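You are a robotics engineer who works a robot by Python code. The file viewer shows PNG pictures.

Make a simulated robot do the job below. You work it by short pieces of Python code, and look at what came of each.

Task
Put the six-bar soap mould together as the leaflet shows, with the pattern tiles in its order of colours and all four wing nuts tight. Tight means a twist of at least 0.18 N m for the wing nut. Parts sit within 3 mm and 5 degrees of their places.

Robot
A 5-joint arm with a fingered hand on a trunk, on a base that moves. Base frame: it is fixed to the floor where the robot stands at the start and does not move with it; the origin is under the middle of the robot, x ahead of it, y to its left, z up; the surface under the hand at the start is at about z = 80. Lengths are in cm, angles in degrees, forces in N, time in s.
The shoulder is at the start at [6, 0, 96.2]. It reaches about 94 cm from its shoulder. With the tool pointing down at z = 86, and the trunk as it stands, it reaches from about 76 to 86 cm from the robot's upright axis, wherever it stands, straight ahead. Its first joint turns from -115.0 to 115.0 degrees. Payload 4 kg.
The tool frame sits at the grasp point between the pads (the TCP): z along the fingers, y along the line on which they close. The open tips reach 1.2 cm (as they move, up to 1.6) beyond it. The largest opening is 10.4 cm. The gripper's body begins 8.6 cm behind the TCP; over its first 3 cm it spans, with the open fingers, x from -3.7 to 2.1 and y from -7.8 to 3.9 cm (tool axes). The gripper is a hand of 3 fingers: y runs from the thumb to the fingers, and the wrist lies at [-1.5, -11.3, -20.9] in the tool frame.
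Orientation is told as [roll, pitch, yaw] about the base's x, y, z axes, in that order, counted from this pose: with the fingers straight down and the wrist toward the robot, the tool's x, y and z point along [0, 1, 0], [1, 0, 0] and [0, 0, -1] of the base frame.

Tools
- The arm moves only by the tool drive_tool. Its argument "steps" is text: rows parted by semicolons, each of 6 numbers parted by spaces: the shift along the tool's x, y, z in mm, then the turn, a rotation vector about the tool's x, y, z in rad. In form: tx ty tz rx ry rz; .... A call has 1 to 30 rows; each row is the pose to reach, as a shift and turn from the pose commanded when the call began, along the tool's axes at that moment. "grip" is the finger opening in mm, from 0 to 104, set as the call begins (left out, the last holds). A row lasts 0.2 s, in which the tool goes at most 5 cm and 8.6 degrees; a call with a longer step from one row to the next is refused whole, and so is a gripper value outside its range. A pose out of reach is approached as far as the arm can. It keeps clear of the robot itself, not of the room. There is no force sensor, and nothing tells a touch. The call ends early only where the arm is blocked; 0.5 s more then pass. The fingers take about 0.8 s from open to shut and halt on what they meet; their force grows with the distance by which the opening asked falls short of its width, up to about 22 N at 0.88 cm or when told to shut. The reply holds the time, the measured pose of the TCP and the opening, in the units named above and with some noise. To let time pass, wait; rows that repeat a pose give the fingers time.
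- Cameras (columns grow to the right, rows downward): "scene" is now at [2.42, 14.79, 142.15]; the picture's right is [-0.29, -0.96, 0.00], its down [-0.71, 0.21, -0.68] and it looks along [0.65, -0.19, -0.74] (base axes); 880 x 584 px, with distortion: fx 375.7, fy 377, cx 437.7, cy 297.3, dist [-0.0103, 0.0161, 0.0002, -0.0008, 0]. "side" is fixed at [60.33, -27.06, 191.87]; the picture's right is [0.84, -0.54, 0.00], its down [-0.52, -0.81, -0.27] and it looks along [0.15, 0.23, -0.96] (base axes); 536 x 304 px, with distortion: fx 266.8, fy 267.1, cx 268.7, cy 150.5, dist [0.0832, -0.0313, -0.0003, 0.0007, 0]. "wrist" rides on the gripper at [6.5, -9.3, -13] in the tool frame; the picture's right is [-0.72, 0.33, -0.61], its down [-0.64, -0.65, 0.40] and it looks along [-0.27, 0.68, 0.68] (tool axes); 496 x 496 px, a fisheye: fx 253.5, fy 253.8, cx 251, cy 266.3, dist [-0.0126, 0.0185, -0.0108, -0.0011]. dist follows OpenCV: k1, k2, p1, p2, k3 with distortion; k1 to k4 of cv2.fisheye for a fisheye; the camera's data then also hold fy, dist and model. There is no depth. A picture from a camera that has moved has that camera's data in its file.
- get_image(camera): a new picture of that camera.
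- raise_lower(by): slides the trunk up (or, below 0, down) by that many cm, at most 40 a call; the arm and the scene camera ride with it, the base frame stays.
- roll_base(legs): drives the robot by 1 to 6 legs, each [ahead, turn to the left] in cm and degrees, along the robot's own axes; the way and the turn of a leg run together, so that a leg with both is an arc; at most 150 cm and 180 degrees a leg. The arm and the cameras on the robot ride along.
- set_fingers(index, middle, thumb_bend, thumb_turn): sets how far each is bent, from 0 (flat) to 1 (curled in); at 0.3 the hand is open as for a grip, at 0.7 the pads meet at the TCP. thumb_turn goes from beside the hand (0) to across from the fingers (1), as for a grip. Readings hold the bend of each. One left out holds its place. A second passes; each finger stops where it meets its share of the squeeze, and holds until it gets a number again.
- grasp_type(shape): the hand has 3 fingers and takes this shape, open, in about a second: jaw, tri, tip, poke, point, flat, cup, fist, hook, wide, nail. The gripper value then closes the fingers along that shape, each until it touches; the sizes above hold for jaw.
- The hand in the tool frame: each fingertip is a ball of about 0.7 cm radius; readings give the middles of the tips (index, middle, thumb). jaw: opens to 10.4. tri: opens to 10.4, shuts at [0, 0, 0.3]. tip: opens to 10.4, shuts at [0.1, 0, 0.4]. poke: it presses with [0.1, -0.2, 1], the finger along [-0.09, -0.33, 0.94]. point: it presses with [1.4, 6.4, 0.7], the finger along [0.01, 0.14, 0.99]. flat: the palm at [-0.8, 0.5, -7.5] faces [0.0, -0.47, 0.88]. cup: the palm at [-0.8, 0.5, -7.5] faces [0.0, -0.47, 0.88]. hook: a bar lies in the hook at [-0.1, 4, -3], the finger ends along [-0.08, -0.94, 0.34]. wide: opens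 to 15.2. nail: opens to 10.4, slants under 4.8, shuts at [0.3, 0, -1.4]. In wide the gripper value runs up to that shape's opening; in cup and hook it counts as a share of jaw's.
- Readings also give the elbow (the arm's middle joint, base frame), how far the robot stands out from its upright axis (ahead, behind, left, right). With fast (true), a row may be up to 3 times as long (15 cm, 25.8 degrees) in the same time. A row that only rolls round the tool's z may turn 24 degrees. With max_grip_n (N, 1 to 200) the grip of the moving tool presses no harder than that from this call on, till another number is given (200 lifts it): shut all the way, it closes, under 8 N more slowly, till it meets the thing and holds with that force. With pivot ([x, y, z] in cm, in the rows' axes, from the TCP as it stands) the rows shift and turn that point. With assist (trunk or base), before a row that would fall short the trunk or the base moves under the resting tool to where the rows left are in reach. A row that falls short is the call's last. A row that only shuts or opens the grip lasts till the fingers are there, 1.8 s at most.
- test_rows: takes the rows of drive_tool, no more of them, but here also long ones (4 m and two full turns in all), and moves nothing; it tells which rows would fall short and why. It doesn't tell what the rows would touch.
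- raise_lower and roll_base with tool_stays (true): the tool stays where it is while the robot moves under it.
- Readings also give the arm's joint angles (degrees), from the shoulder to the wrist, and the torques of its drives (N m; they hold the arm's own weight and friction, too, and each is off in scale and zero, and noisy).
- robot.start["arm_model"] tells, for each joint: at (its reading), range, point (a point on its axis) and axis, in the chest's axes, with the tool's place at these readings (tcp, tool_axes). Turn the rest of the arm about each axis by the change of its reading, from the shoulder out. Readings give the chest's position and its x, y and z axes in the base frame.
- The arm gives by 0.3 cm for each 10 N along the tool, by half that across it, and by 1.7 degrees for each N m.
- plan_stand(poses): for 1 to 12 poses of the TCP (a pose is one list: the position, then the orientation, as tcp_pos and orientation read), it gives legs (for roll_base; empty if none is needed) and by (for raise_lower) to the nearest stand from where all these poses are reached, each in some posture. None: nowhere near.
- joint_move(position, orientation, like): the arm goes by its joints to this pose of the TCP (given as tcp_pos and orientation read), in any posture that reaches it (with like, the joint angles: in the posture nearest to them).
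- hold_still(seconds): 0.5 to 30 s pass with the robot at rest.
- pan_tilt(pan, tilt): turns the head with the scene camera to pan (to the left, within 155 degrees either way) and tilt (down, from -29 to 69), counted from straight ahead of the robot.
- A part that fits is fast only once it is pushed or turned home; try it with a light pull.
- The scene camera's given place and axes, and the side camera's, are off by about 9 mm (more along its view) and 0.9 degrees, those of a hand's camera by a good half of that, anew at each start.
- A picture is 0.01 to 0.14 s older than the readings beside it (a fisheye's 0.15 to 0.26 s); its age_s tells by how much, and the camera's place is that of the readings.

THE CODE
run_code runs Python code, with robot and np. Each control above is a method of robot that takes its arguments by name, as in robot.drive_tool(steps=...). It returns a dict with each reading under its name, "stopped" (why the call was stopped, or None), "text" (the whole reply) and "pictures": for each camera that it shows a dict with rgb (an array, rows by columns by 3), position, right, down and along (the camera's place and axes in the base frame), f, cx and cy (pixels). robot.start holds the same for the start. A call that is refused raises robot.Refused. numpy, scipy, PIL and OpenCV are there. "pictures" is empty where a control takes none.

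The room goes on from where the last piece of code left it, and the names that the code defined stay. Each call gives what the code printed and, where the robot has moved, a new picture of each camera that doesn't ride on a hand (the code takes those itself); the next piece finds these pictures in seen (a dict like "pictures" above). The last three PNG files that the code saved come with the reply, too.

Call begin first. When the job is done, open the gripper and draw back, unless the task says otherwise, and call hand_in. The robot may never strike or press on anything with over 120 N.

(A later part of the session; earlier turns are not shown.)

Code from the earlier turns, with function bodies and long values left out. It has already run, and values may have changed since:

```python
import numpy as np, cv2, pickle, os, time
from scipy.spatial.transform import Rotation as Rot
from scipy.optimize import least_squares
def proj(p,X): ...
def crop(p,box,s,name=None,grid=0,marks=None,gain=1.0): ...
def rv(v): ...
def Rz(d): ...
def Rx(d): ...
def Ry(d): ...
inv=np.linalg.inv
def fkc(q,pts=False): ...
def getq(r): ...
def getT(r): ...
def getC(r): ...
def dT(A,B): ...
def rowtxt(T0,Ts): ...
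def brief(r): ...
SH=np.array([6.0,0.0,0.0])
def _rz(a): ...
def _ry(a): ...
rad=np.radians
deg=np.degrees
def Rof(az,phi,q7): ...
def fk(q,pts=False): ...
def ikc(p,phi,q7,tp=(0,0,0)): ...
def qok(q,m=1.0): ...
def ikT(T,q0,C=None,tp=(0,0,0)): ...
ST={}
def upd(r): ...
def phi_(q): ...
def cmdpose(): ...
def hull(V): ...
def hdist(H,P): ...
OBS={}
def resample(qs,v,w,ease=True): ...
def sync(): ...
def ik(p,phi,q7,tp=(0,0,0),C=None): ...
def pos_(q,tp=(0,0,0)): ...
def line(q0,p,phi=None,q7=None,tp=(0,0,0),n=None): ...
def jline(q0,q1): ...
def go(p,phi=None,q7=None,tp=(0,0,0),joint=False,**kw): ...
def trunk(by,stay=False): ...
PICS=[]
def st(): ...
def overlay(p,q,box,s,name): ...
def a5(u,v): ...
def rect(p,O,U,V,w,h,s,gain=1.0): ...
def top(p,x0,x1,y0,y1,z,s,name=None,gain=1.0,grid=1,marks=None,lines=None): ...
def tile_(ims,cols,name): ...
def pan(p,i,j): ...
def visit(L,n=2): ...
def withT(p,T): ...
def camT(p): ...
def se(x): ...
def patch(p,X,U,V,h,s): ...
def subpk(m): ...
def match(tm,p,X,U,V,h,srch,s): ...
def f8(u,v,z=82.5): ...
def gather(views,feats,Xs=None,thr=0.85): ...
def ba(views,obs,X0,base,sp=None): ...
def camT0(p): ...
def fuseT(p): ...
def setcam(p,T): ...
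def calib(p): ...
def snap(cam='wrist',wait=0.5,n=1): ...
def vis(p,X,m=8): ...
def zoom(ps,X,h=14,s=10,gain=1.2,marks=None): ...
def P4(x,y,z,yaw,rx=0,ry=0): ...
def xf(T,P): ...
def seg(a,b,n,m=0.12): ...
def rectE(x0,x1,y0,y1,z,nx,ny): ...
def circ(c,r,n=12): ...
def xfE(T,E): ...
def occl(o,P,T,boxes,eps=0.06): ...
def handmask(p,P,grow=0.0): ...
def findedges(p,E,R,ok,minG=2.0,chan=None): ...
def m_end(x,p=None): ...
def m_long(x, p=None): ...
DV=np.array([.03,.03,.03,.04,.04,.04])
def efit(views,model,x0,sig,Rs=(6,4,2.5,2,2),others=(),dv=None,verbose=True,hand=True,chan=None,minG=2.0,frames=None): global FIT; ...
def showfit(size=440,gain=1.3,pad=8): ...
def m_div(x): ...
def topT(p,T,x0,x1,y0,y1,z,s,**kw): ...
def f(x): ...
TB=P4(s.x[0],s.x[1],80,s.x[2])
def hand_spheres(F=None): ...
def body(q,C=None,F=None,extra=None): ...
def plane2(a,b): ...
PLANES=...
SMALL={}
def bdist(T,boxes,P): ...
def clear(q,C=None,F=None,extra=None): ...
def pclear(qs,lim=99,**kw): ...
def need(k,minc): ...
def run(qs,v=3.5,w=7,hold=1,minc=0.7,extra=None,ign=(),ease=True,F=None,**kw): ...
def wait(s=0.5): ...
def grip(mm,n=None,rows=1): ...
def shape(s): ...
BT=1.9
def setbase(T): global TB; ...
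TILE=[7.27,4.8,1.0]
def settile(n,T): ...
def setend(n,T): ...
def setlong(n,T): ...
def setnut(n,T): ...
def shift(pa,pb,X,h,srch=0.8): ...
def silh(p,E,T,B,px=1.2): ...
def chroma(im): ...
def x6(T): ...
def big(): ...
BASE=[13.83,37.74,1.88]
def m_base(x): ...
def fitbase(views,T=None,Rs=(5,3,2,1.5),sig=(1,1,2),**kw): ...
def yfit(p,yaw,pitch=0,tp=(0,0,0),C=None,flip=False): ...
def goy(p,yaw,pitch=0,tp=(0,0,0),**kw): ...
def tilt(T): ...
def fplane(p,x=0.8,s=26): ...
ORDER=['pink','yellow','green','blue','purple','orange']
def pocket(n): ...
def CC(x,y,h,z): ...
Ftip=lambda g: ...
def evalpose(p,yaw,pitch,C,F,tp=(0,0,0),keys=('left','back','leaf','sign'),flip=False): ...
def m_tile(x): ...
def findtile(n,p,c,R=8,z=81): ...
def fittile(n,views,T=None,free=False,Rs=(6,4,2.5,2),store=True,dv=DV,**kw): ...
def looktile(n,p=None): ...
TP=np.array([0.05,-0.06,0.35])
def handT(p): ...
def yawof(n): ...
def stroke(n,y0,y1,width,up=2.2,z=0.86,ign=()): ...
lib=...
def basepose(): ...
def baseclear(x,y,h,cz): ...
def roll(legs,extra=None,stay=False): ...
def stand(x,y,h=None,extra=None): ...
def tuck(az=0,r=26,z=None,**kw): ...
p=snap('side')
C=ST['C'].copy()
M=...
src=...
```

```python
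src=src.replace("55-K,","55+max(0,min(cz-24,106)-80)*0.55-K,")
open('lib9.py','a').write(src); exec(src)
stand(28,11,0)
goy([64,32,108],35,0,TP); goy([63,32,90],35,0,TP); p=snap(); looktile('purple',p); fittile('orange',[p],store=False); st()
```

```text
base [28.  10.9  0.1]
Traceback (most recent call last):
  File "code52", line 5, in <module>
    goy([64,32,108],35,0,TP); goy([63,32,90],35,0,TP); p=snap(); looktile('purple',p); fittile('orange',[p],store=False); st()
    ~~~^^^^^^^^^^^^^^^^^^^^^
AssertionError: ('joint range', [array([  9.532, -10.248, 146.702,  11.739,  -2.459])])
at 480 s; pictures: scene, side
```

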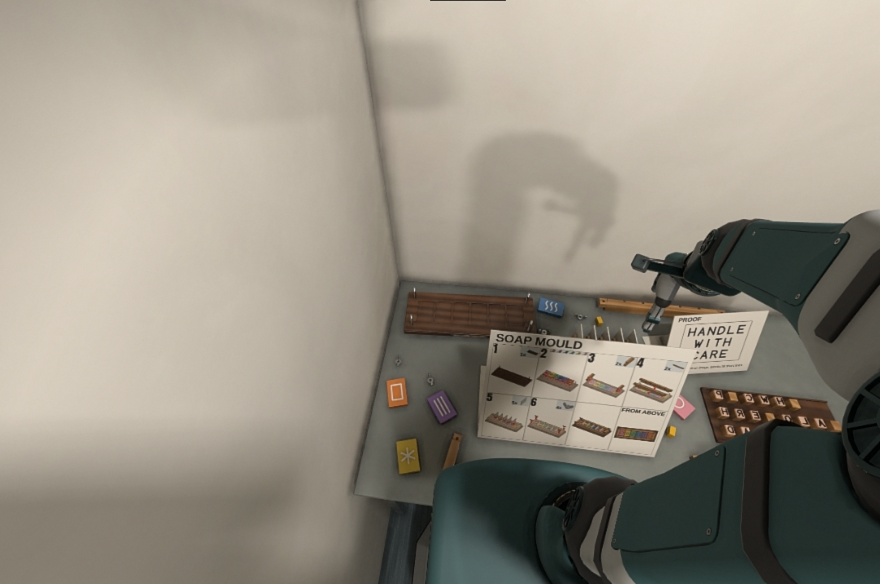

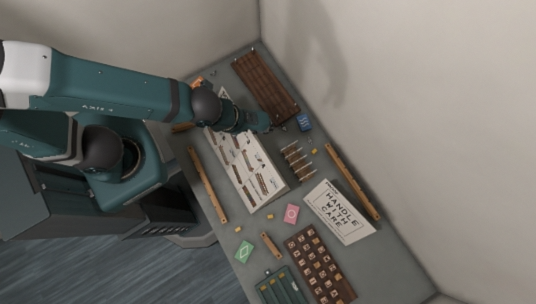

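```python
lib=r'''
def clear(q,C=None,F=None,extra=None):
    C=ST['C'] if C is None else C
    P,r=body(q,C,F,extra); out={}
    for k,v in PLANES.items(): out[k]=float((P@v[:3]+v[3]-r).min())
    for k,H in OBS.items(): out[k]=float((hdist(H,P)-r).min())
    out['self']=float((bdist(C,[((-6,-17,-19),(15,19.5,-10)),((-25,-12,-140),(-5,12,40)),((-7,12,-10),(2,24,52))],P[:-4])-r[:-4]).min())
    lowm=P[:,2]-r<91
    for k,(T,B) in SMALL.items(): out[k]=float((bdist(T,B,P[lowm])-r[lowm]).min()) if lowm.any() else 99.
    return out
def qy(p,yaw,pitch=0,tp=None,C=None):
    tp=TP if tp is None else tp
    a=yfit(p,yaw,pitch,tp,C); return ik(p,a[0],a[1],tp,C)
def goq(q,**kw): return run(jline(ST['qc'],q),**kw)
'''
open('lib9.py','a').write(lib); exec(lib)
go([70,36,118],150,0,joint=True); goq(qy([63,32,90],35)); p=snap(); looktile('purple',p); fittile('orange',[p],store=False); st()
print(pclear([qy([62.7,32.2,80.9],34.4)],lim=6))
```

```text
fit [62.67  32.28  80.    34.344  0.     0.     7.27   4.8    1.   ] sd [0.04 0.04 0.24] n [54] med 0.14
fit [65.391 44.252 80.    14.258  0.     0.     7.27   4.8    1.   ] sd [0.04 0.04 0.23] n [54] med 0.14
t 486.5 tcp [63.0, 32.07, 90.25] [-1.0, 0.1, 34.8] gap 8.54 q [-33.6  53.2 140.7 -50.9  -1.6] phi 143.0 err [ 0.1  -0.02  0.1   0.1  -0.05  0.2 ] base [27.52, 11.16, -0.0] cz 129.18
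{'table': 0.07, 'leaf': 3.15, 'orange': 5.93, 'purple': 0.65, 'endA': 1.44, 'nut2': 0.06}
at 487 s; pictures: scene, side
```

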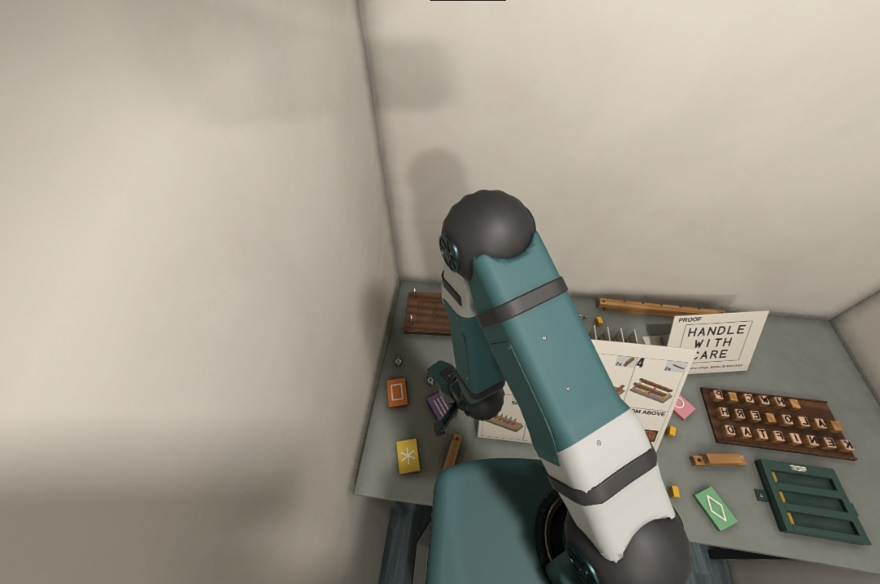

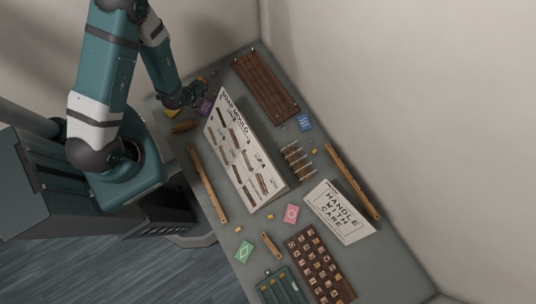

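```python
lib=r'''
HELD={}
def pinch(n,yaw,g,z=0.86,ign=(),off=(0,0,0)):
    c=SMALL[n][0][:3,3]+off
    grip(g); goy(c+[0,0,3.2],yaw,0,TP,ign=(n,)+ign); goy(c+[0,0,z],yaw,0,TP,v=0.8,ign=(n,)+ign)
    grip(0,3); wait(0.6); print('tips apart',np.linalg.norm(ST['F'][0]-ST['F'][2]).round(2)); return c+[0,0,z]
def pivot_to(n,P,q7,ign=()):
    y0=closeyaw(ST['qc'])
    f=lambda y: qy(P,y)[4]-q7
    from scipy.optimize import newton
    y1=newton(f,y0,x1=y0+1,tol=0.01)
    if abs(y1-y0)>0.5: goy(P,y1,0,TP,w=3,ign=(n,)+ign)
    return y1-y0
def closeyaw(q): y=(ST['C0']@fk(q))[:3,1]; return deg(np.arctan2(y[1],y[0]))
def takeG(n,dyaw,F=6):
    grip(0,F); p=snap(n=2); T=fittile(n,[p],SMALL[n][0]@P4(0,0,0,dyaw),Rs=(5,3,2,2),dv=None)
    HELD.update(n=n,G=inv(handT(p))@T,p=p); del SMALL[n]; return p
def inhand(p,model,dims,sig=(.15,.15,.15,1.5,2,2),Rs=(3,2,2),**kw):
    Th=handT(p); x=efit([p],model,np.r_[np.zeros(6),dims],np.r_[sig,np.zeros(len(dims))],Rs=Rs,frames=[Th@HELD['G']],**kw)
    return HELD['G']@P4(*x[:6])
def heldx(B=None,step=1.2,r=0.45):
    P=[]
    for lo,hi in (B or m_tile(np.r_[np.zeros(6),TILE])[1]):
        ax=[np.linspace(a+min(r,(b-a)/2),b-min(r,(b-a)/2),max(1,int((b-a)/step)+1)) for a,b in zip(lo,hi)]
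        P+=list(np.stack(np.meshgrid(*ax),-1).reshape(-1,3))
    P=xf(HELD['G'],P); return P,np.full(len(P),r)
'''
open('lib9.py','a').write(lib); exec(lib)
n='purple'; qp=qy(pocket(n)[:3,3]+[0,0,.86],x6(TB)[3]); print(qp)
P=pinch(n,yawof(n),81,ign=('nut2',),off=(-0.1,-0.07,0)); d=pivot_to(n,P,qp[4],ign=('nut2',)); print('pivot',d)
p0=takeG(n,d); ims=showfit(450,pad=30)
go(P+[0,0,2.5],tp=TP,v=0.6,ign=('nut2',)); p1=snap(n=2); G1=inhand(p1,m_tile,TILE); ims+=showfit(450,pad=30); print(ST['F'])
tile_(ims,4,'a.png')
```

```text
[ -5.543  70.612  94.447 -22.173   5.029]
tips apart 8.38
pivot -4.65569748662789
fit [62.471 32.193 80.    28.179  0.     0.     7.27   4.8    1.   ] sd [0.02 0.02 0.33] n [30] med 0.68
fit [-0.049  0.041  0.137  0.349 -1.832  1.821  7.27   4.8    1.   ] sd [0.07 0.05 0.1  0.26 1.17 0.75] n [28] med 0.31
[[-0.03  4.09  0.41]
 [-0.88 -0.26 -5.83]
 [ 0.04 -4.29  0.33]]
at 496 s; pictures: scene, side, a.png
```

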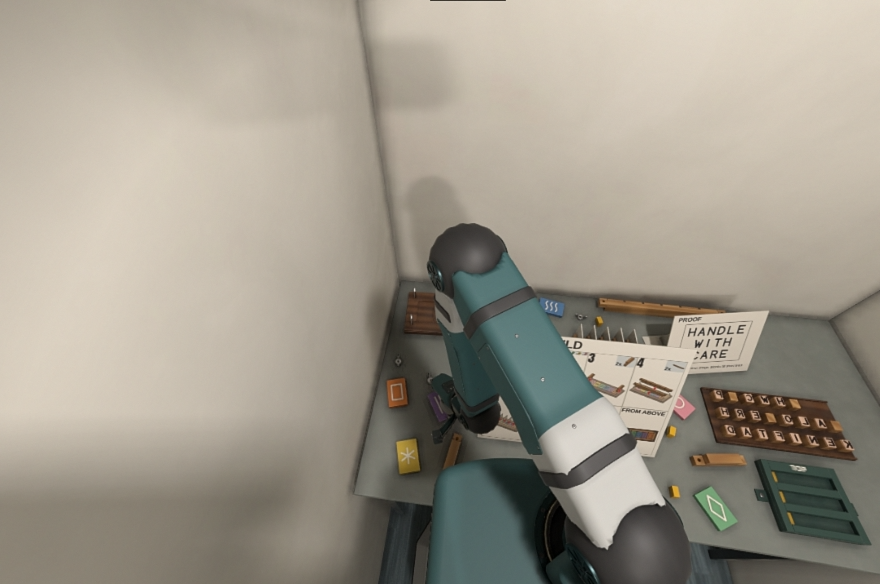

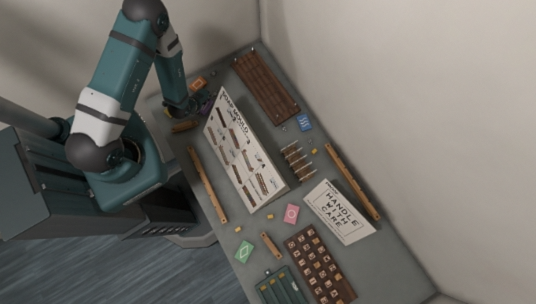

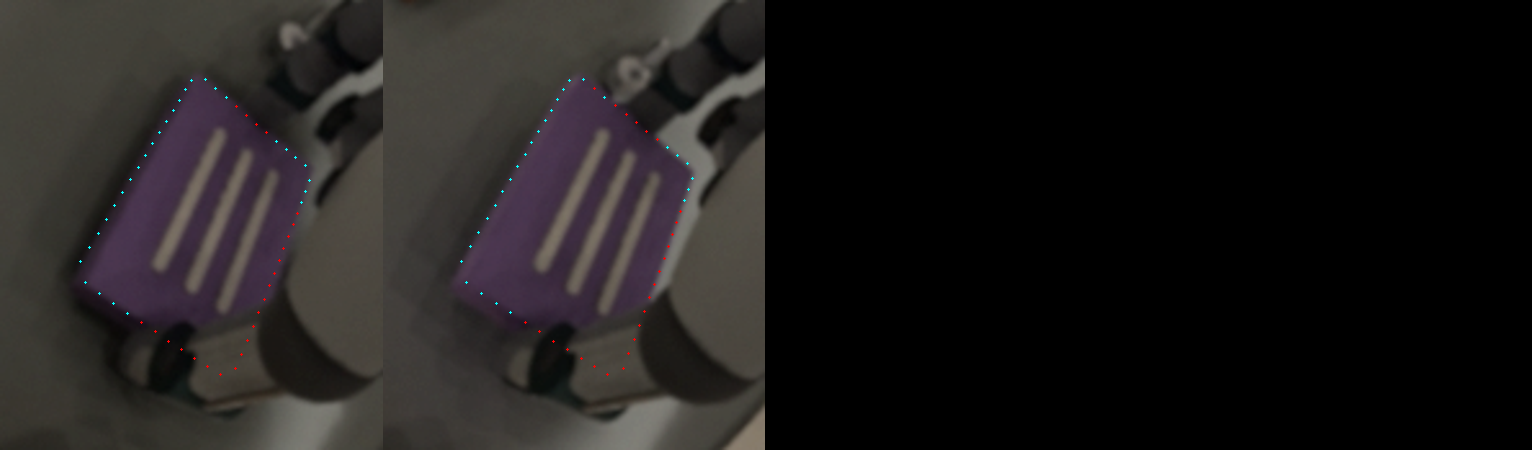

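```python
lib=r'''
PAT={}
def mk_pat(p,T,zp):
    s=40; im=rect(withT(p,inv(T)@camT(p)),[3.1,2.0,zp],[0,-1,0],[-1,0,0],4.0,6.2,s).astype(np.float32)
    w=im.min(2); w=(w+w[::-1,::-1])/2; w=cv2.GaussianBlur(w,(0,0),1.0)
    th=(np.percentile(w,30)+np.percentile(w,97))/2; cs,_=cv2.findContours((w>th).astype(np.uint8),cv2.RETR_LIST,cv2.CHAIN_APPROX_NONE); E=[]
    gy,gx=np.gradient(w)
    for c in cs:
        c=c[:,0,:]
        if len(c)<40: continue
        for u,v in c[::12]:
            g=np.array([gx[v,u],gy[v,u]]); L=np.linalg.norm(g); uu,vv=np.array([u,v])+g/L*(th-w[v,u])/L; g/=L
            E.append([3.1-(vv+.5)/s,2.0-(uu+.5)/s,0,-g[0],g[1],0])
    return np.array(E),w
def tmodel(n):
    def m(x):
        L,W,H,zp=x[6:10]; E=PAT[n].copy(); E[:,2]=zp
        return P4(*x[:6]),[((-L/2,-W/2,0),(L/2,W/2,H))],E
    return m
def m_tsil(x):
    L,W,H=x[6:9]; E=[]
    for z in (0,H):
        for s in (-1,1): E+=[seg([-L/2,s*W/2,z],[L/2,s*W/2,z],16,.05),seg([s*L/2,-W/2,z],[s*L/2,W/2,z],11,.07)]
    return P4(*x[:6]),[((-L/2,-W/2,0),(L/2,W/2,H))],np.vstack(E)
white=lambda im: im.min(2)*1.7
'''
open('lib9.py','a').write(lib); exec(lib)
src_={'purple':((62.5,32.36,-80.8),(36,35,38,34)),'orange':((65.38,44.24,14.3),(36,35,38,34)),'yellow':((50.2,39.2,14.5),(34,37,36,5)),'blue':((96.2,2,-103),(18,19,20,11)),'pink':((69.5,-27.8,40),(24,23,26,28,29,33)),'green':((46.1,-29.5,27),(25,24,26,28,2,7))}
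ims=[]
for n_,(x,ids) in src_.items():
    V=[PICS[i] for i in ids]
    x=efit(V,m_tsil,[x[0],x[1],80,x[2],0,0]+TILE,[1,1,0,8,0,0,.1,.1,.1],dv=DV,sil=True,chan=chroma,Rs=(5,3,2,2))
    pv=FIT['views'][0]; PAT[n_],w=mk_pat(pv,P4(*x[:6]),1.08); ims.append(np.clip(w,0,255).astype(np.uint8))
    y=efit(V,tmodel(n_),np.r_[x[:6],TILE,1.08],[1,1,0,8,0,0,0,0,0,.3],dv=DV,chan=white,Rs=(2,1.5,1.5))
    if n_!='purple': settile(n_,P4(*x[:6]))
tile_(ims,6,'a.png')
```

```text
fit [ 62.513  32.329  80.    -80.866   0.      0.      7.452   4.975   0.9  ] sd [0.02 0.02 0.11 0.02 0.02 0.06] n [65, 65, 79, 60] med 0.17
fit [ 62.496  32.31   80.    -80.898   0.      0.      7.27    4.8     1.      1.105] sd [0.02 0.02 0.1  0.05] n [99, 99, 99, 99] med 0.14
fit [65.474 44.396 80.    14.261  0.     0.     7.708  5.103  0.343] sd [0.02 0.02 0.09 0.02 0.01 0.04] n [81, 81, 70, 81] med 0.16
numpy/_core/fromnumeric.py:3860: RuntimeWarning: Mean of empty slice.
  return _methods._mean(a, axis=axis, dtype=dtype,
numpy/_core/_methods.py:144: RuntimeWarning: invalid value encountered in scalar divide
  ret = ret.dtype.type(ret / rcount)
fit [65.474 44.396 80.    14.261  0.     0.     7.27   4.8    1.     1.08 ] sd [1.  1.  8.  0.3] n [0, 0, 0, 0] med nan
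fit [50.144 39.236 80.    14.579  0.     0.     7.594  5.028  0.851] sd [0.02 0.02 0.11 0.02 0.01 0.04] n [70, 81, 67, 25] med 0.20
fit [50.108 39.194 80.    14.51   0.     0.     7.27   4.8    1.     1.037] sd [0.02 0.02 0.21 0.05] n [54, 54, 54, 12] med 0.17
fit [  96.331    2.035   80.    -103.495    0.       0.       7.614    5.134    0.444] sd [0.02 0.02 0.13 0.02 0.02 0.05] n [81, 81, 76, 81] med 0.17
fit [  96.238    2.009   80.    -103.829    0.       0.       7.27     4.8      1.       1.104] sd [0.03 0.03 0.24 0.09] n [72, 72, 72, 72] med 0.14
fit [ 69.512 -27.613  80.     40.607   0.      0.      7.888   5.319   0.167] sd [0.02 0.02 0.12 0.02 0.01 0.03] n [81, 81, 81, 81, 81, 0] med 0.16
fit [ 69.478 -27.665  80.     35.213   0.      0.      7.27    4.8     1.      0.839] sd [0.03 0.06 1.69 0.12] n [48, 39, 53, 43, 51, 0] med 0.23
fit [ 45.891 -29.616  80.     27.243   0.      0.      7.357   4.753   1.027] sd [0.02 0.02 0.18 0.03 0.03 0.05] n [65, 65, 65, 56, 55, 55] med 0.18
fit [ 45.878 -29.62   80.     27.25    0.      0.      7.27    4.8     1.      1.177] sd [0.02 0.02 0.24 0.03] n [63, 63, 63, 63, 63, 63] med 0.11
at 496 s; pictures: a.png
```

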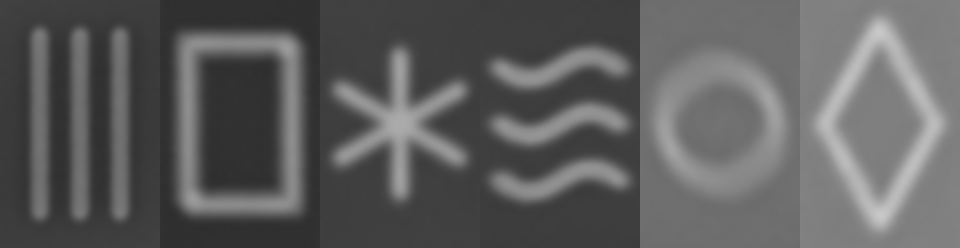

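```python
lib=r'''
def mk_pat(p,T,zp):
    s=40; p=withT(p,inv(T)@camT(p)); o=np.zeros(2)
    for it in range(2):
        w=rect(p,[3.1+o[0],2.0+o[1],zp],[0,-1,0],[-1,0,0],4.0,6.2,s).astype(np.float32).min(2); w=cv2.GaussianBlur(w,(0,0),1.0)
        k=subpk(cv2.matchTemplate(np.pad(w,24,mode='edge'),np.ascontiguousarray(w[::-1,::-1]),cv2.TM_CCOEFF_NORMED))
        o-=np.array([k[1]-24,k[0]-24])/2/s
    w=rect(p,[3.1+o[0],2.0+o[1],zp],[0,-1,0],[-1,0,0],4.0,6.2,s).astype(np.float32).min(2); w=cv2.GaussianBlur((w+w[::-1,::-1])/2,(0,0),1.0)
    th=(np.percentile(w,30)+np.percentile(w,97))/2; cs,_=cv2.findContours((w>th).astype(np.uint8),cv2.RETR_LIST,cv2.CHAIN_APPROX_NONE); E=[]
    gy,gx=np.gradient(w)
    for c in cs:
        c=c[:,0,:]
        if len(c)<40: continue
        for u,v in c[::12]:
            g=np.array([gx[v,u],gy[v,u]],float); L=np.linalg.norm(g)
            if L<0.5: continue
            uu,vv=np.array([u,v])+g/L*(th-w[v,u])/L; g/=L
            E.append([3.1-(vv+.5)/s,2.0-(uu+.5)/s,0,-g[0],g[1],0])
    return np.array(E),w,o
ZP=1.1
def tmodel(n,edges=False):
    def m(x):
        L,W,H=x[6:9]; E=PAT[n].copy(); E[:,2]=ZP
        if edges: E=np.vstack([E,m_tsil(x)[2]])
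        return P4(*x[:6]),[((-L/2,-W/2,0),(L/2,W/2,H))],E
    return m
def tfit(n,views,T,sig,frames=None,dv=None,first=(4,3),**kw):
    x0=np.r_[x6(T),TILE]; sg=np.r_[sig,0,0,0]
    s1=sg.copy(); s1[[2,4,5]]=0
    if n=='pink': s1[3]=0
    x=efit(views,tmodel(n),x0,s1,Rs=first+(2,),dv=dv,frames=frames,chan=white,verbose=False,minG=1.5)
    if n=='pink': x=efit(views,tmodel(n,True),x,sg*[.03,.03,0,1,0,0,0,0,0],Rs=(4,3,2),dv=dv,frames=frames,verbose=False,minG=1.5)
    x=efit(views,tmodel(n,True),x,sg,Rs=(1.5,1.5),dv=dv,frames=frames,minG=1.5,**kw)
    return P4(*x[:6])
def fittile(n,views,T=None,store=True,dv=None,first=(4,3),Rs=None,**kw):
    T=tfit(n,views,SMALL[n][0] if T is None else T,[1,1,0,8,0,0],dv=dv,first=first,**kw)
    if store: settile(n,T)
    return T
def looktile(n,p=None):
    p=snap() if p is None else p
    T,d=findtile(n,p,SMALL[n][0][:3,3]); x=efit([p],m_tile,np.r_[x6(T),TILE],[1,1,0,8,0,0,0,0,0],Rs=(8,5,3),verbose=False)
    return fittile(n,[p],P4(*x[:6]),first=(3,))
def tinhand(p,sig=(.1,.1,.05,1.5,2,1)):
    return HELD['G']@tfit(HELD['n'],[p],np.eye(4),np.array(sig),frames=[handT(p)@HELD['G']],first=(3,))
'''
open('lib9.py','a').write(lib); exec(lib)
ims=[]
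for n_,(x,ids) in src_.items():
    V=[PICS[i] for i in ids]
    x=efit(V,m_tile,[x[0],x[1],80,x[2],0,0]+TILE,[1,1,0,8,0,0,0,0,0],dv=DV,Rs=(5,3,2,2),verbose=False)
    pv=FIT['views'][0]; PAT[n_],w,o=mk_pat(pv,P4(*x[:6]),ZP); ims.append(np.clip(w,0,255).astype(np.uint8)); print(n_,o,len(PAT[n_]),x[:4])
    y=efit(V,tmodel(n_,True),x,[1,1,0,8,0,0,.1,.1,.1],dv=DV,Rs=(2,1.5,1.5))
    if n_!='purple': settile(n_,P4(*y[:6]))
tile_(ims,6,'a.png')
T=fittile('purple',[p0],handT(p0)@HELD['G'],store=False); HELD['G']=inv(handT(p0))@T; ims=showfit(450,pad=20,gain=2.)
G1=tinhand(p1); ims+=showfit(450,pad=20,gain=2.); tile_(ims,2,'b.png'); print(HELD['G'])
```

```text
purple [-0.023 -0.01 ] 99 [ 62.506  32.338  80.    -80.774]
fit [ 62.499  32.306  80.    -80.789   0.      0.      7.301   4.826   0.878] sd [0.02 0.02 0.07 0.01 0.01 0.02] n [164, 164, 179, 164] med 0.11
orange [0.02  0.042] 85 [65.364 44.23  80.    14.327]
fit [65.39  44.273 80.    14.343  0.     0.     7.339  4.809  0.886] sd [0.02 0.02 0.08 0.01 0.01 0.02] n [151, 166, 155, 155] med 0.13
yellow [-0.013  0.032] 54 [50.142 39.192 80.    14.71 ]
fit [50.134 39.216 80.    14.72   0.     0.     7.33   4.785  0.932] sd [0.02 0.02 0.1  0.01 0.01 0.02] n [124, 135, 123, 63] med 0.19
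blue [-0.051  0.04 ] 72 [  96.203    1.989   80.    -103.514]
fit [  96.242    2.014   80.    -103.508    0.       0.       7.282    4.756    0.871] sd [0.02 0.02 0.12 0.01 0.01 0.03] n [153, 153, 150, 153] med 0.16
pink [0.1   0.055] 53 [ 69.4   -27.929  80.     40.72 ]
fit [ 69.42  -27.832  80.     40.698   0.      0.      7.335   4.809   0.836] sd [0.02 0.02 0.13 0.01 0.01 0.02] n [127, 134, 133, 119, 134, 0] med 0.15
green [-0.03   0.102] 63 [ 45.898 -29.629  80.     27.387]
fit [ 45.857 -29.617  80.     27.366   0.      0.      7.26    4.834   0.86 ] sd [0.02 0.02 0.11 0.01 0.01 0.01] n [144, 144, 144, 143, 144, 144] med 0.13
fit [62.682 32.071 80.    30.499  0.     0.     7.27   4.8    1.   ] sd [0.01 0.01 0.16] n [133] med 0.28
fit [-0.057  0.07   0.077 -1.063  2.765  0.691  7.27   4.8    1.   ] sd [0.03 0.02 0.03 0.17 0.44 0.32] n [134] med 0.22
[[ 0.011  0.999  0.05  -0.107]
 [ 1.    -0.011  0.004 -0.011]
 [ 0.004  0.05  -0.999  1.258]
 [ 0.     0.     0.     1.   ]]
at 496 s; pictures: a.png, b.png
```

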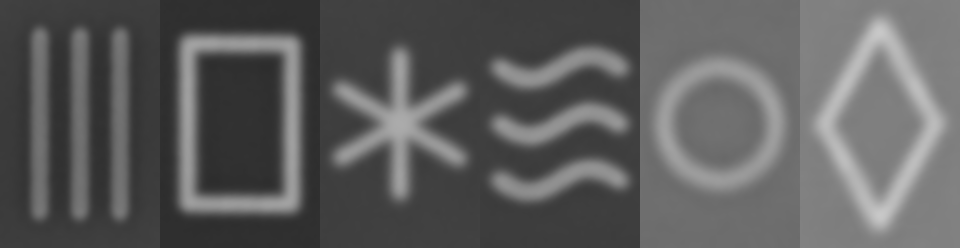

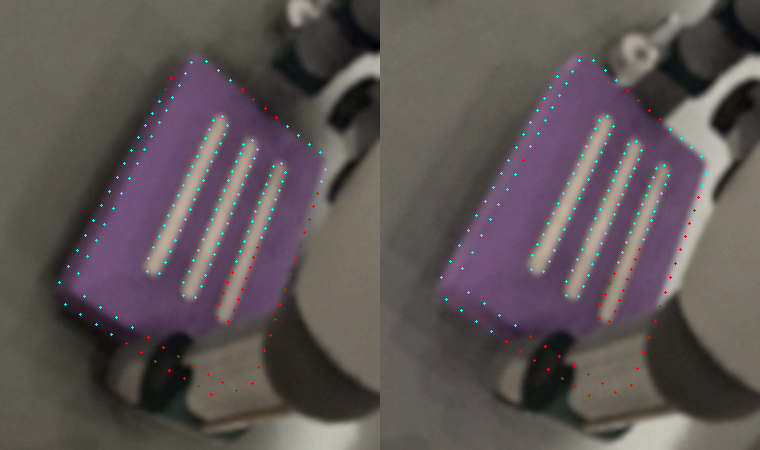

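```python
TILE[:]=[7.3,4.8,0.9]
T=fittile('purple',[p0],handT(p0)@HELD['G'],store=False); HELD['G']=inv(handT(p0))@T; G1=tinhand(p1)
lib=r'''
def path(pts,tp=None,phi=None,q7=None,**kw):
    tp=TP if tp is None else tp; qs=[ST['qc']]
    for P in pts: qs+=line(qs[-1],P,phi,q7,tp)[1:]
    return run(qs,**kw)
def objq(Tt,G,q0=None,wt=(1,1,4)):
    """joint pose that puts the held part's origin at Tt's, yaw weighted most"""
    q0=ST['qc'] if q0 is None else q0; tp=G[:3,3]; C=ST['C0']
    def f(x):
        q=ik(Tt[:3,3],x[0],x[1],tp)
        if q is None: return np.ones(3)*100
        return deg(Rot.from_matrix(Tt[:3,:3].T@C[:3,:3]@fk(q)[:3,:3]@G[:3,:3]).as_rotvec())*wt
    s=least_squares(f,[phi_(q0),q0[4]]); return ik(Tt[:3,3],s.x[0],s.x[1],tp),s.fun/wt
def relbase(p,**kw):
    """camera pose corrected by a fit of the base in this picture"""
    oth=[v for k,v in SMALL.items() if k!='base']
    if 'n' in HELD: oth.append((handT(p)@HELD['G'],HELD.get('B') or m_tile(np.r_[np.zeros(6),TILE])[1]))
    efit([p],m_base,np.r_[x6(TB),BASE],np.zeros(9),dv=np.array([.06,.06,.06,.06,.06,.06]),Rs=(3,2,1.5),sil=True,others=oth,verbose=False,**kw)
    return FIT['views'][0]
def pocketview(p,n,s=60,gain=2.0,z=None,T=None):
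    y=(2.5-ORDER.index(n))*5.3; L=[[(-3.75,y-2.5),(3.75,y-2.5),(3.75,y+2.5),(-3.75,y+2.5),(-3.75,y-2.5)]]
    return topT(p,TB,-5,5,y-4.5,y+4.5,BT if z is None else z,s,gain=gain,lines=L)
'''
open('lib9.py','a').write(lib); exec(lib)
HELD['G']=G1; HELD['B']=None; ex=heldx()
Tt=pocket('purple')@P4(0,0,1.5,0); q,e=objq(Tt,HELD['G']); print(q,e)
path([[66,35,90],[76,38,100],[86,32,103],Tt[:3,3]+[-1,0,14]],extra=ex)
qs=line(ST['qc'],Tt[:3,3],phi_(q),q[4],HELD['G'][:3,3]); print(pclear(qs,lim=3,extra=ex)); run(qs,v=1.5,extra=ex)
p=snap(n=2); G2=tinhand(p); pr_=relbase(p); print(FIT['dz'],[len(e) for e in FIT['es']]); ims=showfit(600,gain=1.8)
print('raw',x6(inv(pocket('purple'))@handT(p)@G2),'rel',x6(inv(pocket('purple'))@handT(pr_)@G2))
tile_(ims+[pocketview(pr_,'purple')],2,'a.png')
```

```text
fit [62.698 32.079 80.    30.554  0.     0.     7.3    4.8    0.9  ] sd [0.01 0.01 0.15] n [134] med 0.20
fit [-0.035  0.068  0.072 -0.945  2.767  0.214  7.3    4.8    0.9  ] sd [0.03 0.02 0.03 0.17 0.43 0.33] n [135] med 0.18
[ -5.615  68.267  96.343 -21.899   4.628] [2.724 0.238 0.119]
{'table': 2.97, 'leaf': 2.8, 'base': 1.07}
fit [-0.107  0.071  0.109  0.293  0.543 -0.159  7.3    4.8    0.9  ] sd [0.03 0.02 0.03 0.2  0.43 0.38] n [134] med 0.25
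[[-0.056  0.066  0.092 -0.059  0.009 -0.038]] [87]
raw [-0.165  0.075  1.584  0.445  3.262  0.007] rel [-0.176  0.039  1.458  0.433  3.211  0.054]
at 503 s; pictures: scene, side, a.png
```

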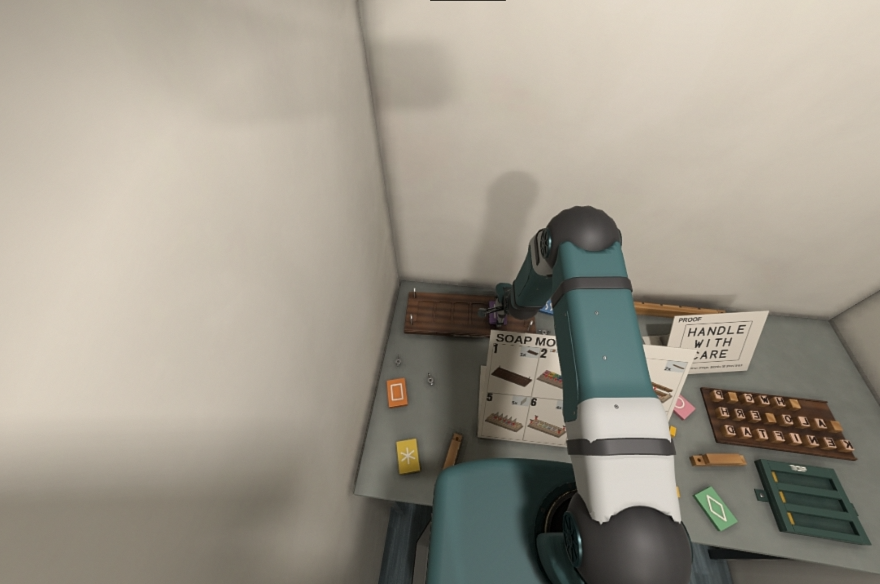

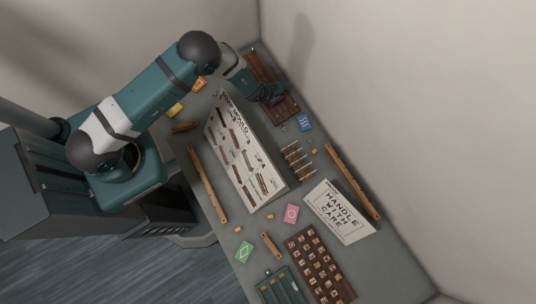

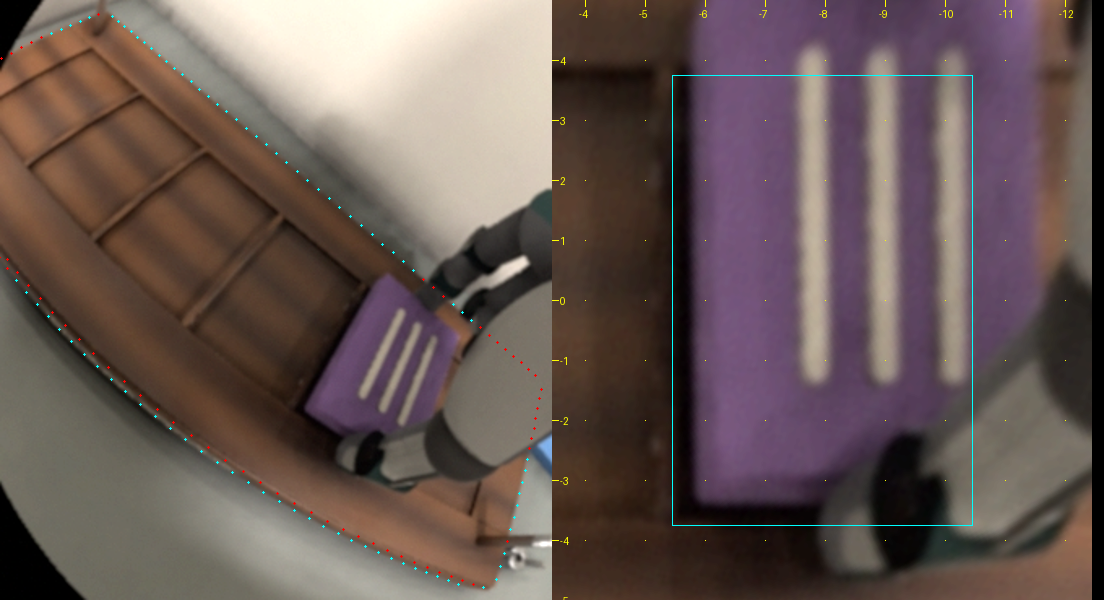

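```python
lib=r'''
def servo(Tt,G,meas,its=3,tol=0.04,ytol=0.35,v=0.5,**kw):
    """bring held part (pose G in hand) to Tt, using measured hand pose meas()->(Th,G)"""
    for i in range(its):
        Th,G=meas(); e=x6(inv(Tt)@Th@G); print('  err',e.round(2))
        if np.abs(e[:2]).max()<tol and abs(e[2])<0.12 and abs(e[3])<ytol: return e
        if i==its-1: return e
        B=inv(ST['C0']@fk(ST['qc']))@Th    # commanded -> actual
        q,_=objq(Tt,B@G); run(jline(ST['qc'],q),v=v,w=2,**kw)
def shiftw(d,**kw):
    kw.setdefault('v',0.3); return go(pos_(ST['qc'],TP)+np.array(d,float),tp=TP,**kw)
def tmeas():
    p=snap(n=2); G=HELD['G0']@tfit(HELD['n'],[p],np.eye(4),np.array((.1,.1,.004,1.5,2,.3)),frames=[handT(p)@HELD['G0']],first=(3,),verbose=False)
    r=relbase(p); HELD['last']=r; HELD['G']=G; return handT(r),G
def checktile(n,p):
    """pose of a tile in the mould relative to its pocket"""
    r=relbase(p); T=tfit(n,[r],pocket(n),[.3,.3,0,3,0,0],first=(5,3),verbose=False); e0=x6(inv(pocket(n))@T); m0=np.median(np.abs(FIT['es'][0]))
    T=tfit(n,[r],pocket(n),[.3,.3,.15,3,4,3],first=(5,3),verbose=False); print(n,'flat',e0[[0,1,3]].round(2),round(m0,2),'free',x6(inv(pocket(n))@T).round(2)); return r
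'''
open('lib9.py','a').write(lib); exec(lib)
HELD['G0']=inv(handT(p0))@T
e=servo(pocket('purple')@P4(0,0,0.65,0),None,tmeas,its=4,ign=('base',))
shiftw([0,0,-0.5-e[2]],ign=('base',)); Th,G=tmeas(); print(x6(inv(pocket('purple'))@Th@G),ST['F'].ravel()); ims=[pocketview(HELD['last'],'purple')]
grip(82,rows=3); HELD.clear(); shiftw([0,0,3],v=0.7,ign=('base',)); p=snap(n=2); r=checktile('purple',p); ims+=[pocketview(r,'purple')]+showfit(540,gain=2.)
tile_(ims,3,'a.png')
```

```text
err [-0.02 -0.06  0.64  0.56  1.63 -0.08]
  err [-0.03 -0.02  0.04 -0.02  1.72 -0.05]
[ 0.022 -0.121  0.25   0.074 -0.21  -0.16 ] [-0.03  4.09  0.41 -0.83 -0.29 -5.92  0.06 -4.21  0.28]
purple flat [ 0.14 -0.14  0.09] 0.22 free [ 0.06 -0.1   0.14  0.28 -0.16 -0.34]
at 510 s; pictures: scene, side, a.png
```

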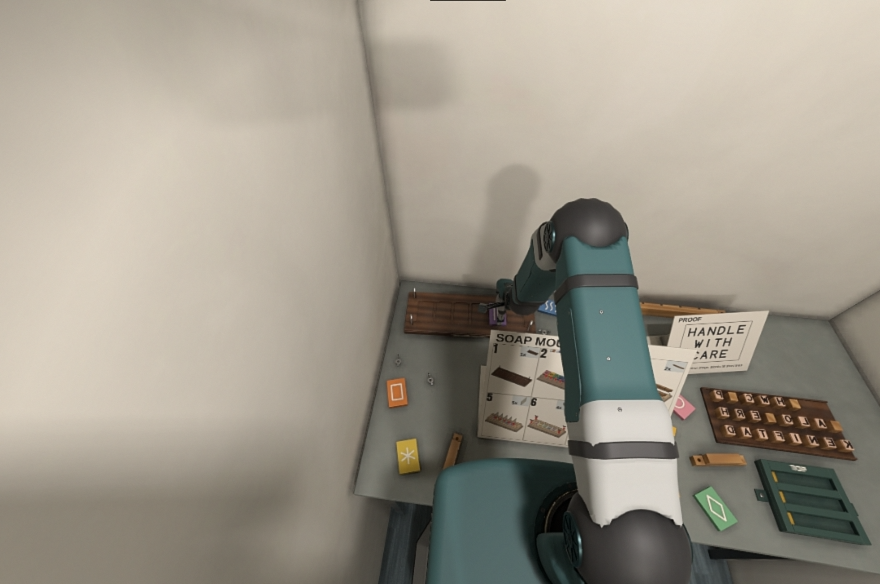

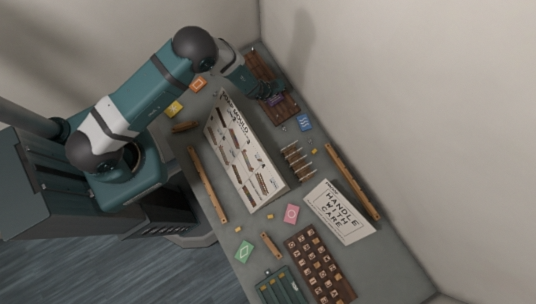

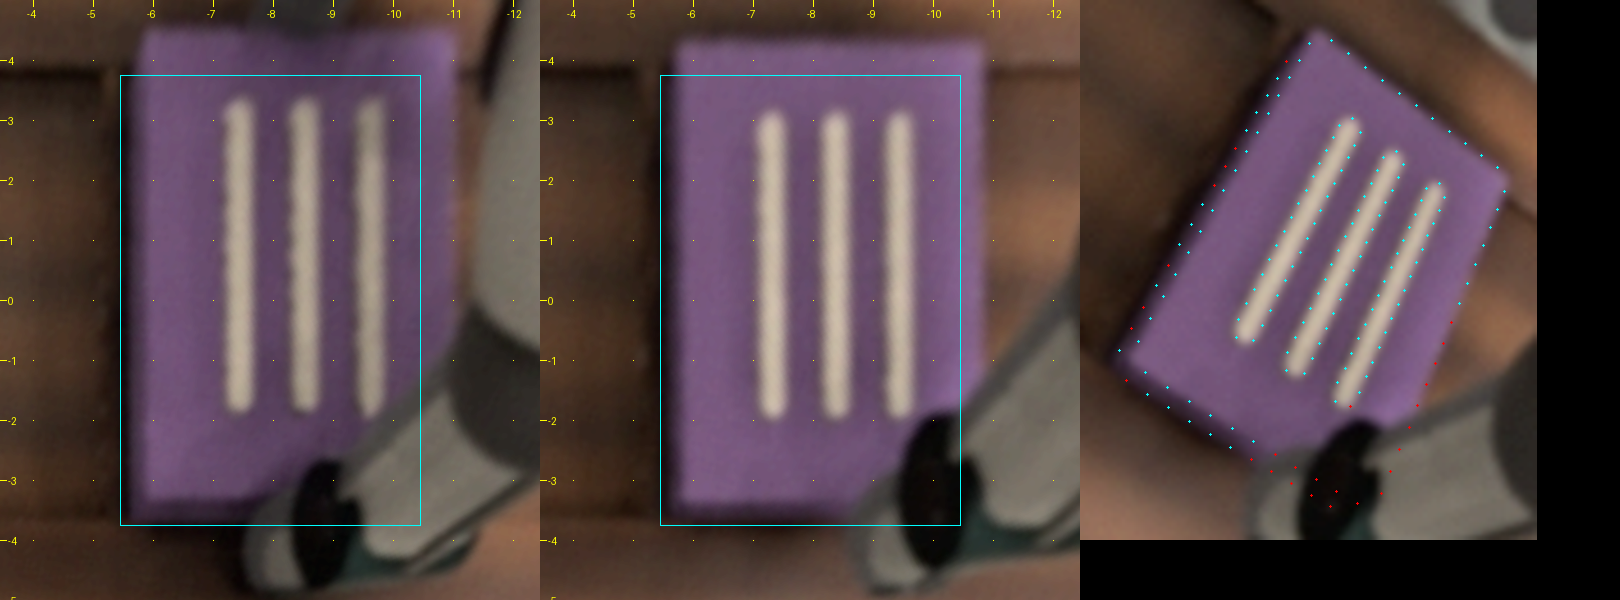

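```python
shiftw([0,0,4],v=1.5)
go([90,11,92],178,0,tp=TP); pa=snap(n=2); go([86,22,94],160,-20,tp=TP); pb=snap(n=2)
V=[relbase(x) for x in (p,pa,pb)]
T=tfit('purple',V,pocket('purple'),[.3,.3,.3,3,4,3],first=(4,3),dv=DV*0.5); print(x6(inv(pocket('purple'))@T)); settile('purple',T)
tile_([pocketview(v,'purple',z=BT+0.6) for v in V[1:]],3,'a.png'); print([xf(inv(TB),v['position']) for v in V])
```

```text
fit [90.947 18.367 81.906  1.728  0.421  0.156  7.3    4.8    0.9  ] sd [0.02 0.01 0.03 0.09 0.31 0.22] n [152, 153, 161] med 0.14
[-0.061 -0.018  0.306  0.134  0.421  0.156]
[array([[-9.247, -1.996, 19.435]]), array([[-0.665, -8.741, 28.279]]), array([[-13.053,   0.946,  28.487]])]
at 516 s; pictures: scene, side, a.png
```

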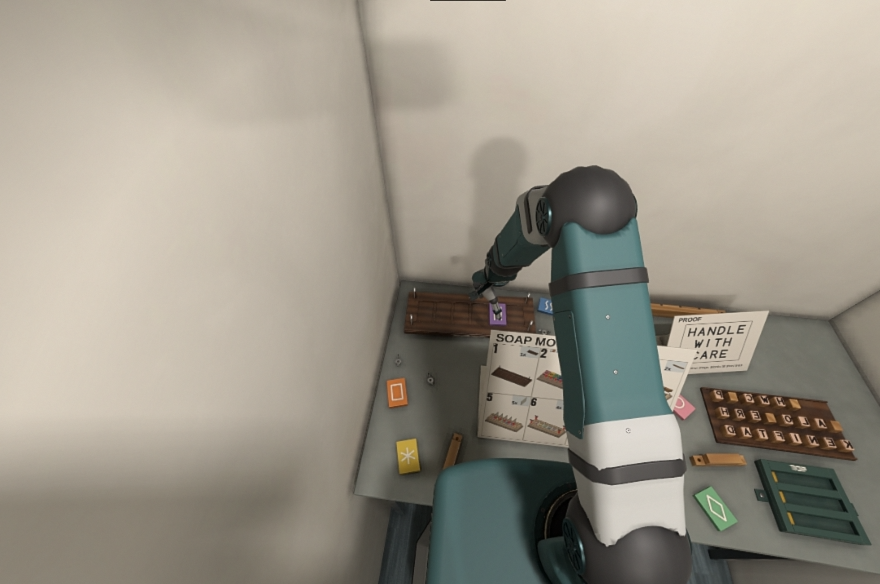

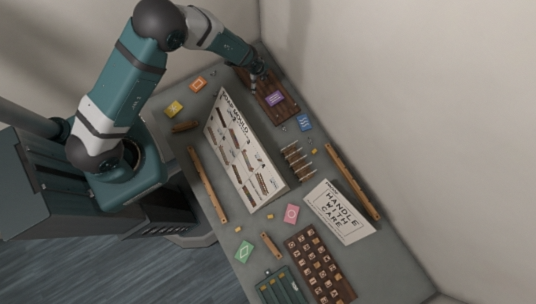

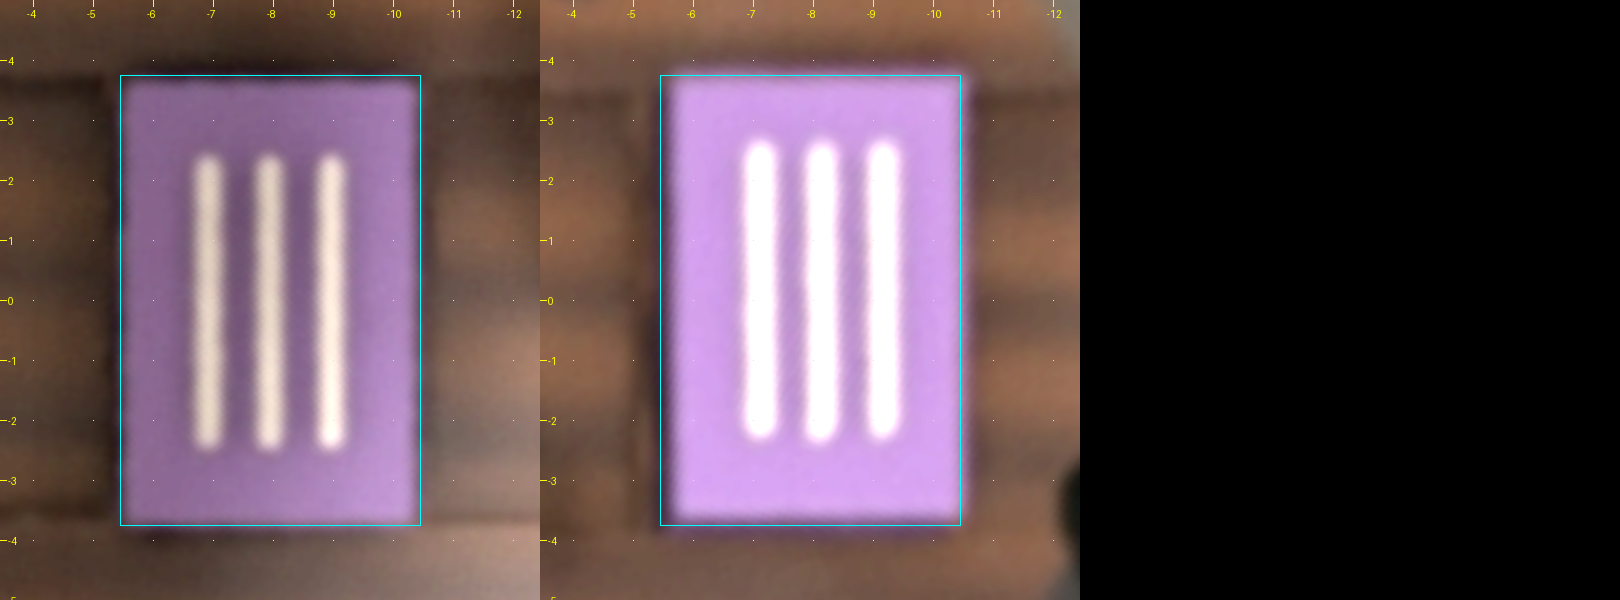

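```python
lib=r'''
BT=2.2
def pocket(n): return TB@P4(0,(2.5-ORDER.index(n))*5.3,1.88,0)
from scipy.optimize import newton
def yaw_for(P,q7,y0): return newton(lambda y: qy(P,y)[4]-q7,y0,x1=y0+1,tol=0.01)
def azof(P): S=xf(ST['C0'],SH)[0]; return deg(np.arctan2(P[1]-S[1],P[0]-S[0]))
def fetch(n,skew=0,spot=None,g=None,ign=(),z=0.8):
    """hand is near and above the tile; pinch, slide/pivot, lift"""
    a=yawof(n); g=g or 73/np.cos(rad(skew))+9
    qp=qy(pocket(n)[:3,3]+[0,0,z],x6(TB)[3]+skew); c=SMALL[n][0][:3,3].copy()
    P=pinch(n,a+skew,g,z=z,ign=ign); P1=P.copy() if spot is None else np.r_[spot,P[2]]
    y1=yaw_for(P1,qp[4],azof(P1)-qp[4]*.85)
    HELD['G']=inv(ST['Tc'])@SMALL[n][0]; T=SMALL.pop(n)
    goy(P1,y1,0,TP,w=3,v=1.2,ign=ign)
    grip(0,6); p=snap(n=2); T=fittile(n,[p],P4(P1[0],P1[1],80,y1-skew),store=False,first=(6,4,3)); ims=showfit(400,pad=20,gain=2.)
    HELD.update(n=n,G=inv(handT(p))@T,G0=inv(handT(p))@T,B=None); print('G',HELD['G'][:3,3],ST['F'].ravel())
    shiftw([0,0,4],v=0.7,ign=ign); p=snap(n=2); tinhand(p); return ims+showfit(400,pad=20,gain=2.)
def deliver(n,via=((76,38,100),(86,32,103))):
    ex=heldx(); Tt=pocket(n)@P4(0,0,1.3,0); q,e=objq(Tt,HELD['G']); print(q,e)
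    P=pos_(ST['qc'],TP); path([P+[2,1,6]]+list(via)+[Tt[:3,3]+[-1,0,14]],extra=ex)
    qs=line(ST['qc'],Tt[:3,3],phi_(q),q[4],HELD['G'][:3,3]); run(qs,v=1.5,extra=ex)
    servo(pocket(n)@P4(0,0,0.62,0),None,tmeas,its=5,ign=('base',)+tuple(ORDER))
    Th,G=tmeas(); e=x6(inv(pocket(n))@Th@G); shiftw([0,0,0.08-e[2]],ign=('base',)+tuple(ORDER),v=0.2)
    Th,G=tmeas(); e=x6(inv(pocket(n))@Th@G); print('down',e.round(2),ST['F'].ravel()); return [pocketview(HELD['last'],n,z=2.8)]
def release(n,g=82):
    grip(g,rows=3); HELD.clear(); shiftw([0,0,3],v=0.7,ign=('base',)+tuple(ORDER)); p=snap(n=2); r=checktile(n,p); settile(n,pocket(n)); return [pocketview(r,n,z=2.8)]
'''
open('lib9.py','a').write(lib); exec(lib); setbase(TB)
path([[80,36,102],[70,38,98]],phi=146,q7=10); goq(qy([64,41,88],22)); looktile('orange')
ims=fetch('orange',skew=5,spot=(60,35.5)); tile_(ims,3,'a.png')
```

```text
fit [65.375 44.242 80.    14.315  0.     0.     7.3    4.8    0.9  ] sd [0.01 0.   0.16] n [146] med 0.16
tips apart 8.56
fit [59.951 35.444 80.    43.204  0.     0.     7.3    4.8    0.9  ] sd [0.01 0.01 0.21] n [119] med 0.37
G [ 0.024 -0.123  1.19 ] [ 0.05  3.9   0.34 -0.89 -0.28 -5.9  -0.07 -4.47  0.31]
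fit [-0.089  0.063  0.086 -0.859 -2.558 -0.423  7.3    4.8    0.9  ] sd [0.03 0.02 0.03 0.18 0.45 0.31] n [116] med 0.40
at 532 s; pictures: scene, side, a.png
```

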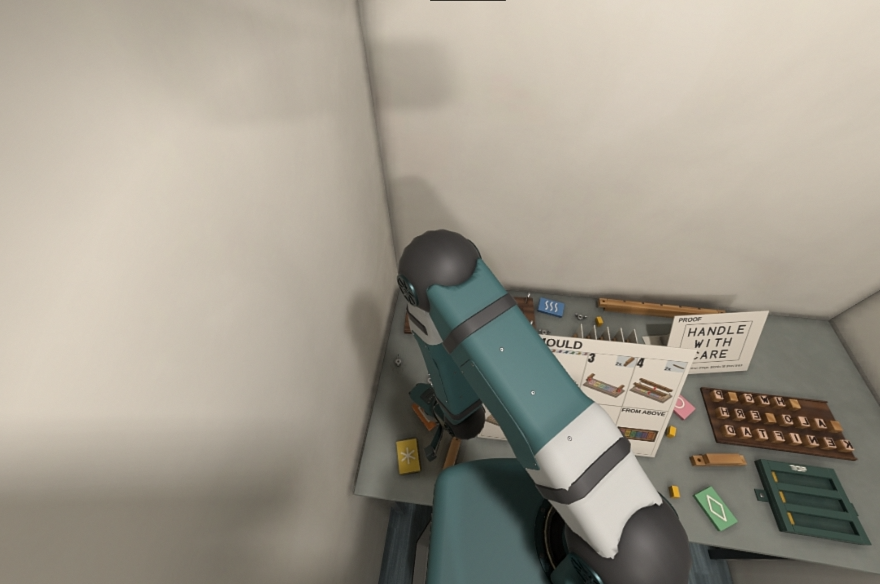

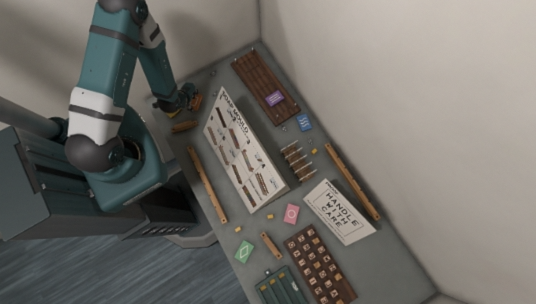

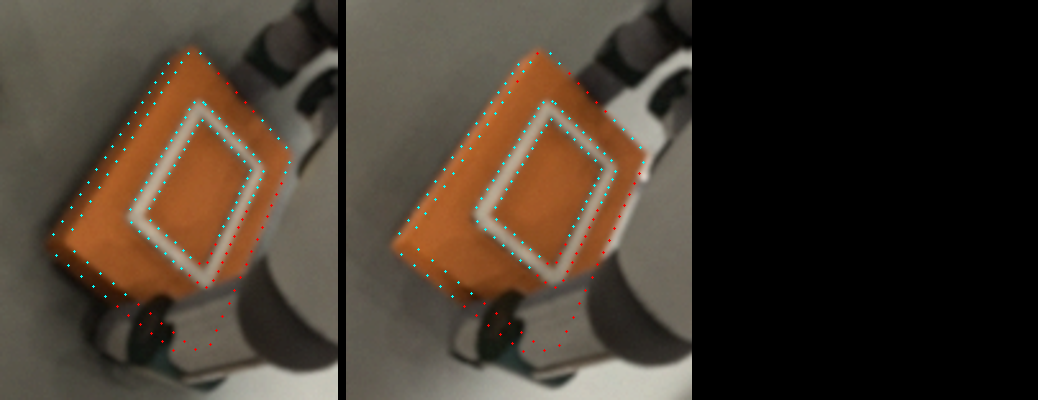

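```python
ims=deliver('orange'); ims+=release('orange'); tile_(ims,3,'a.png')
```

```text
[ -1.022  67.898  96.504 -21.584  -5.519] [ 0.676 -0.003  0.029]
  err [-0.1   0.16  0.51 -0.34 -2.73 -0.03]
  err [ 0.01 -0.04  0.03 -0.45 -2.24 -0.15]
  err [ 0.02 -0.03 -0.08 -0.52 -2.46 -0.15]
  err [ 0.01 -0.09  0.05  0.93 -2.51  0.41]
  err [ 0.05 -0.06  0.01 -0.21 -2.11 -0.06]
down [-0.   -0.07  0.14 -0.54 -2.94 -0.19] [-0.02  3.97  0.44 -0.89 -0.28 -5.9   0.11 -4.42  0.31]
orange flat [-0.03 -0.    0.34] 0.29 free [ 0.01 -0.02 -0.07  0.32  0.68 -0.19]
at 550 s; pictures: scene, side, a.png
```

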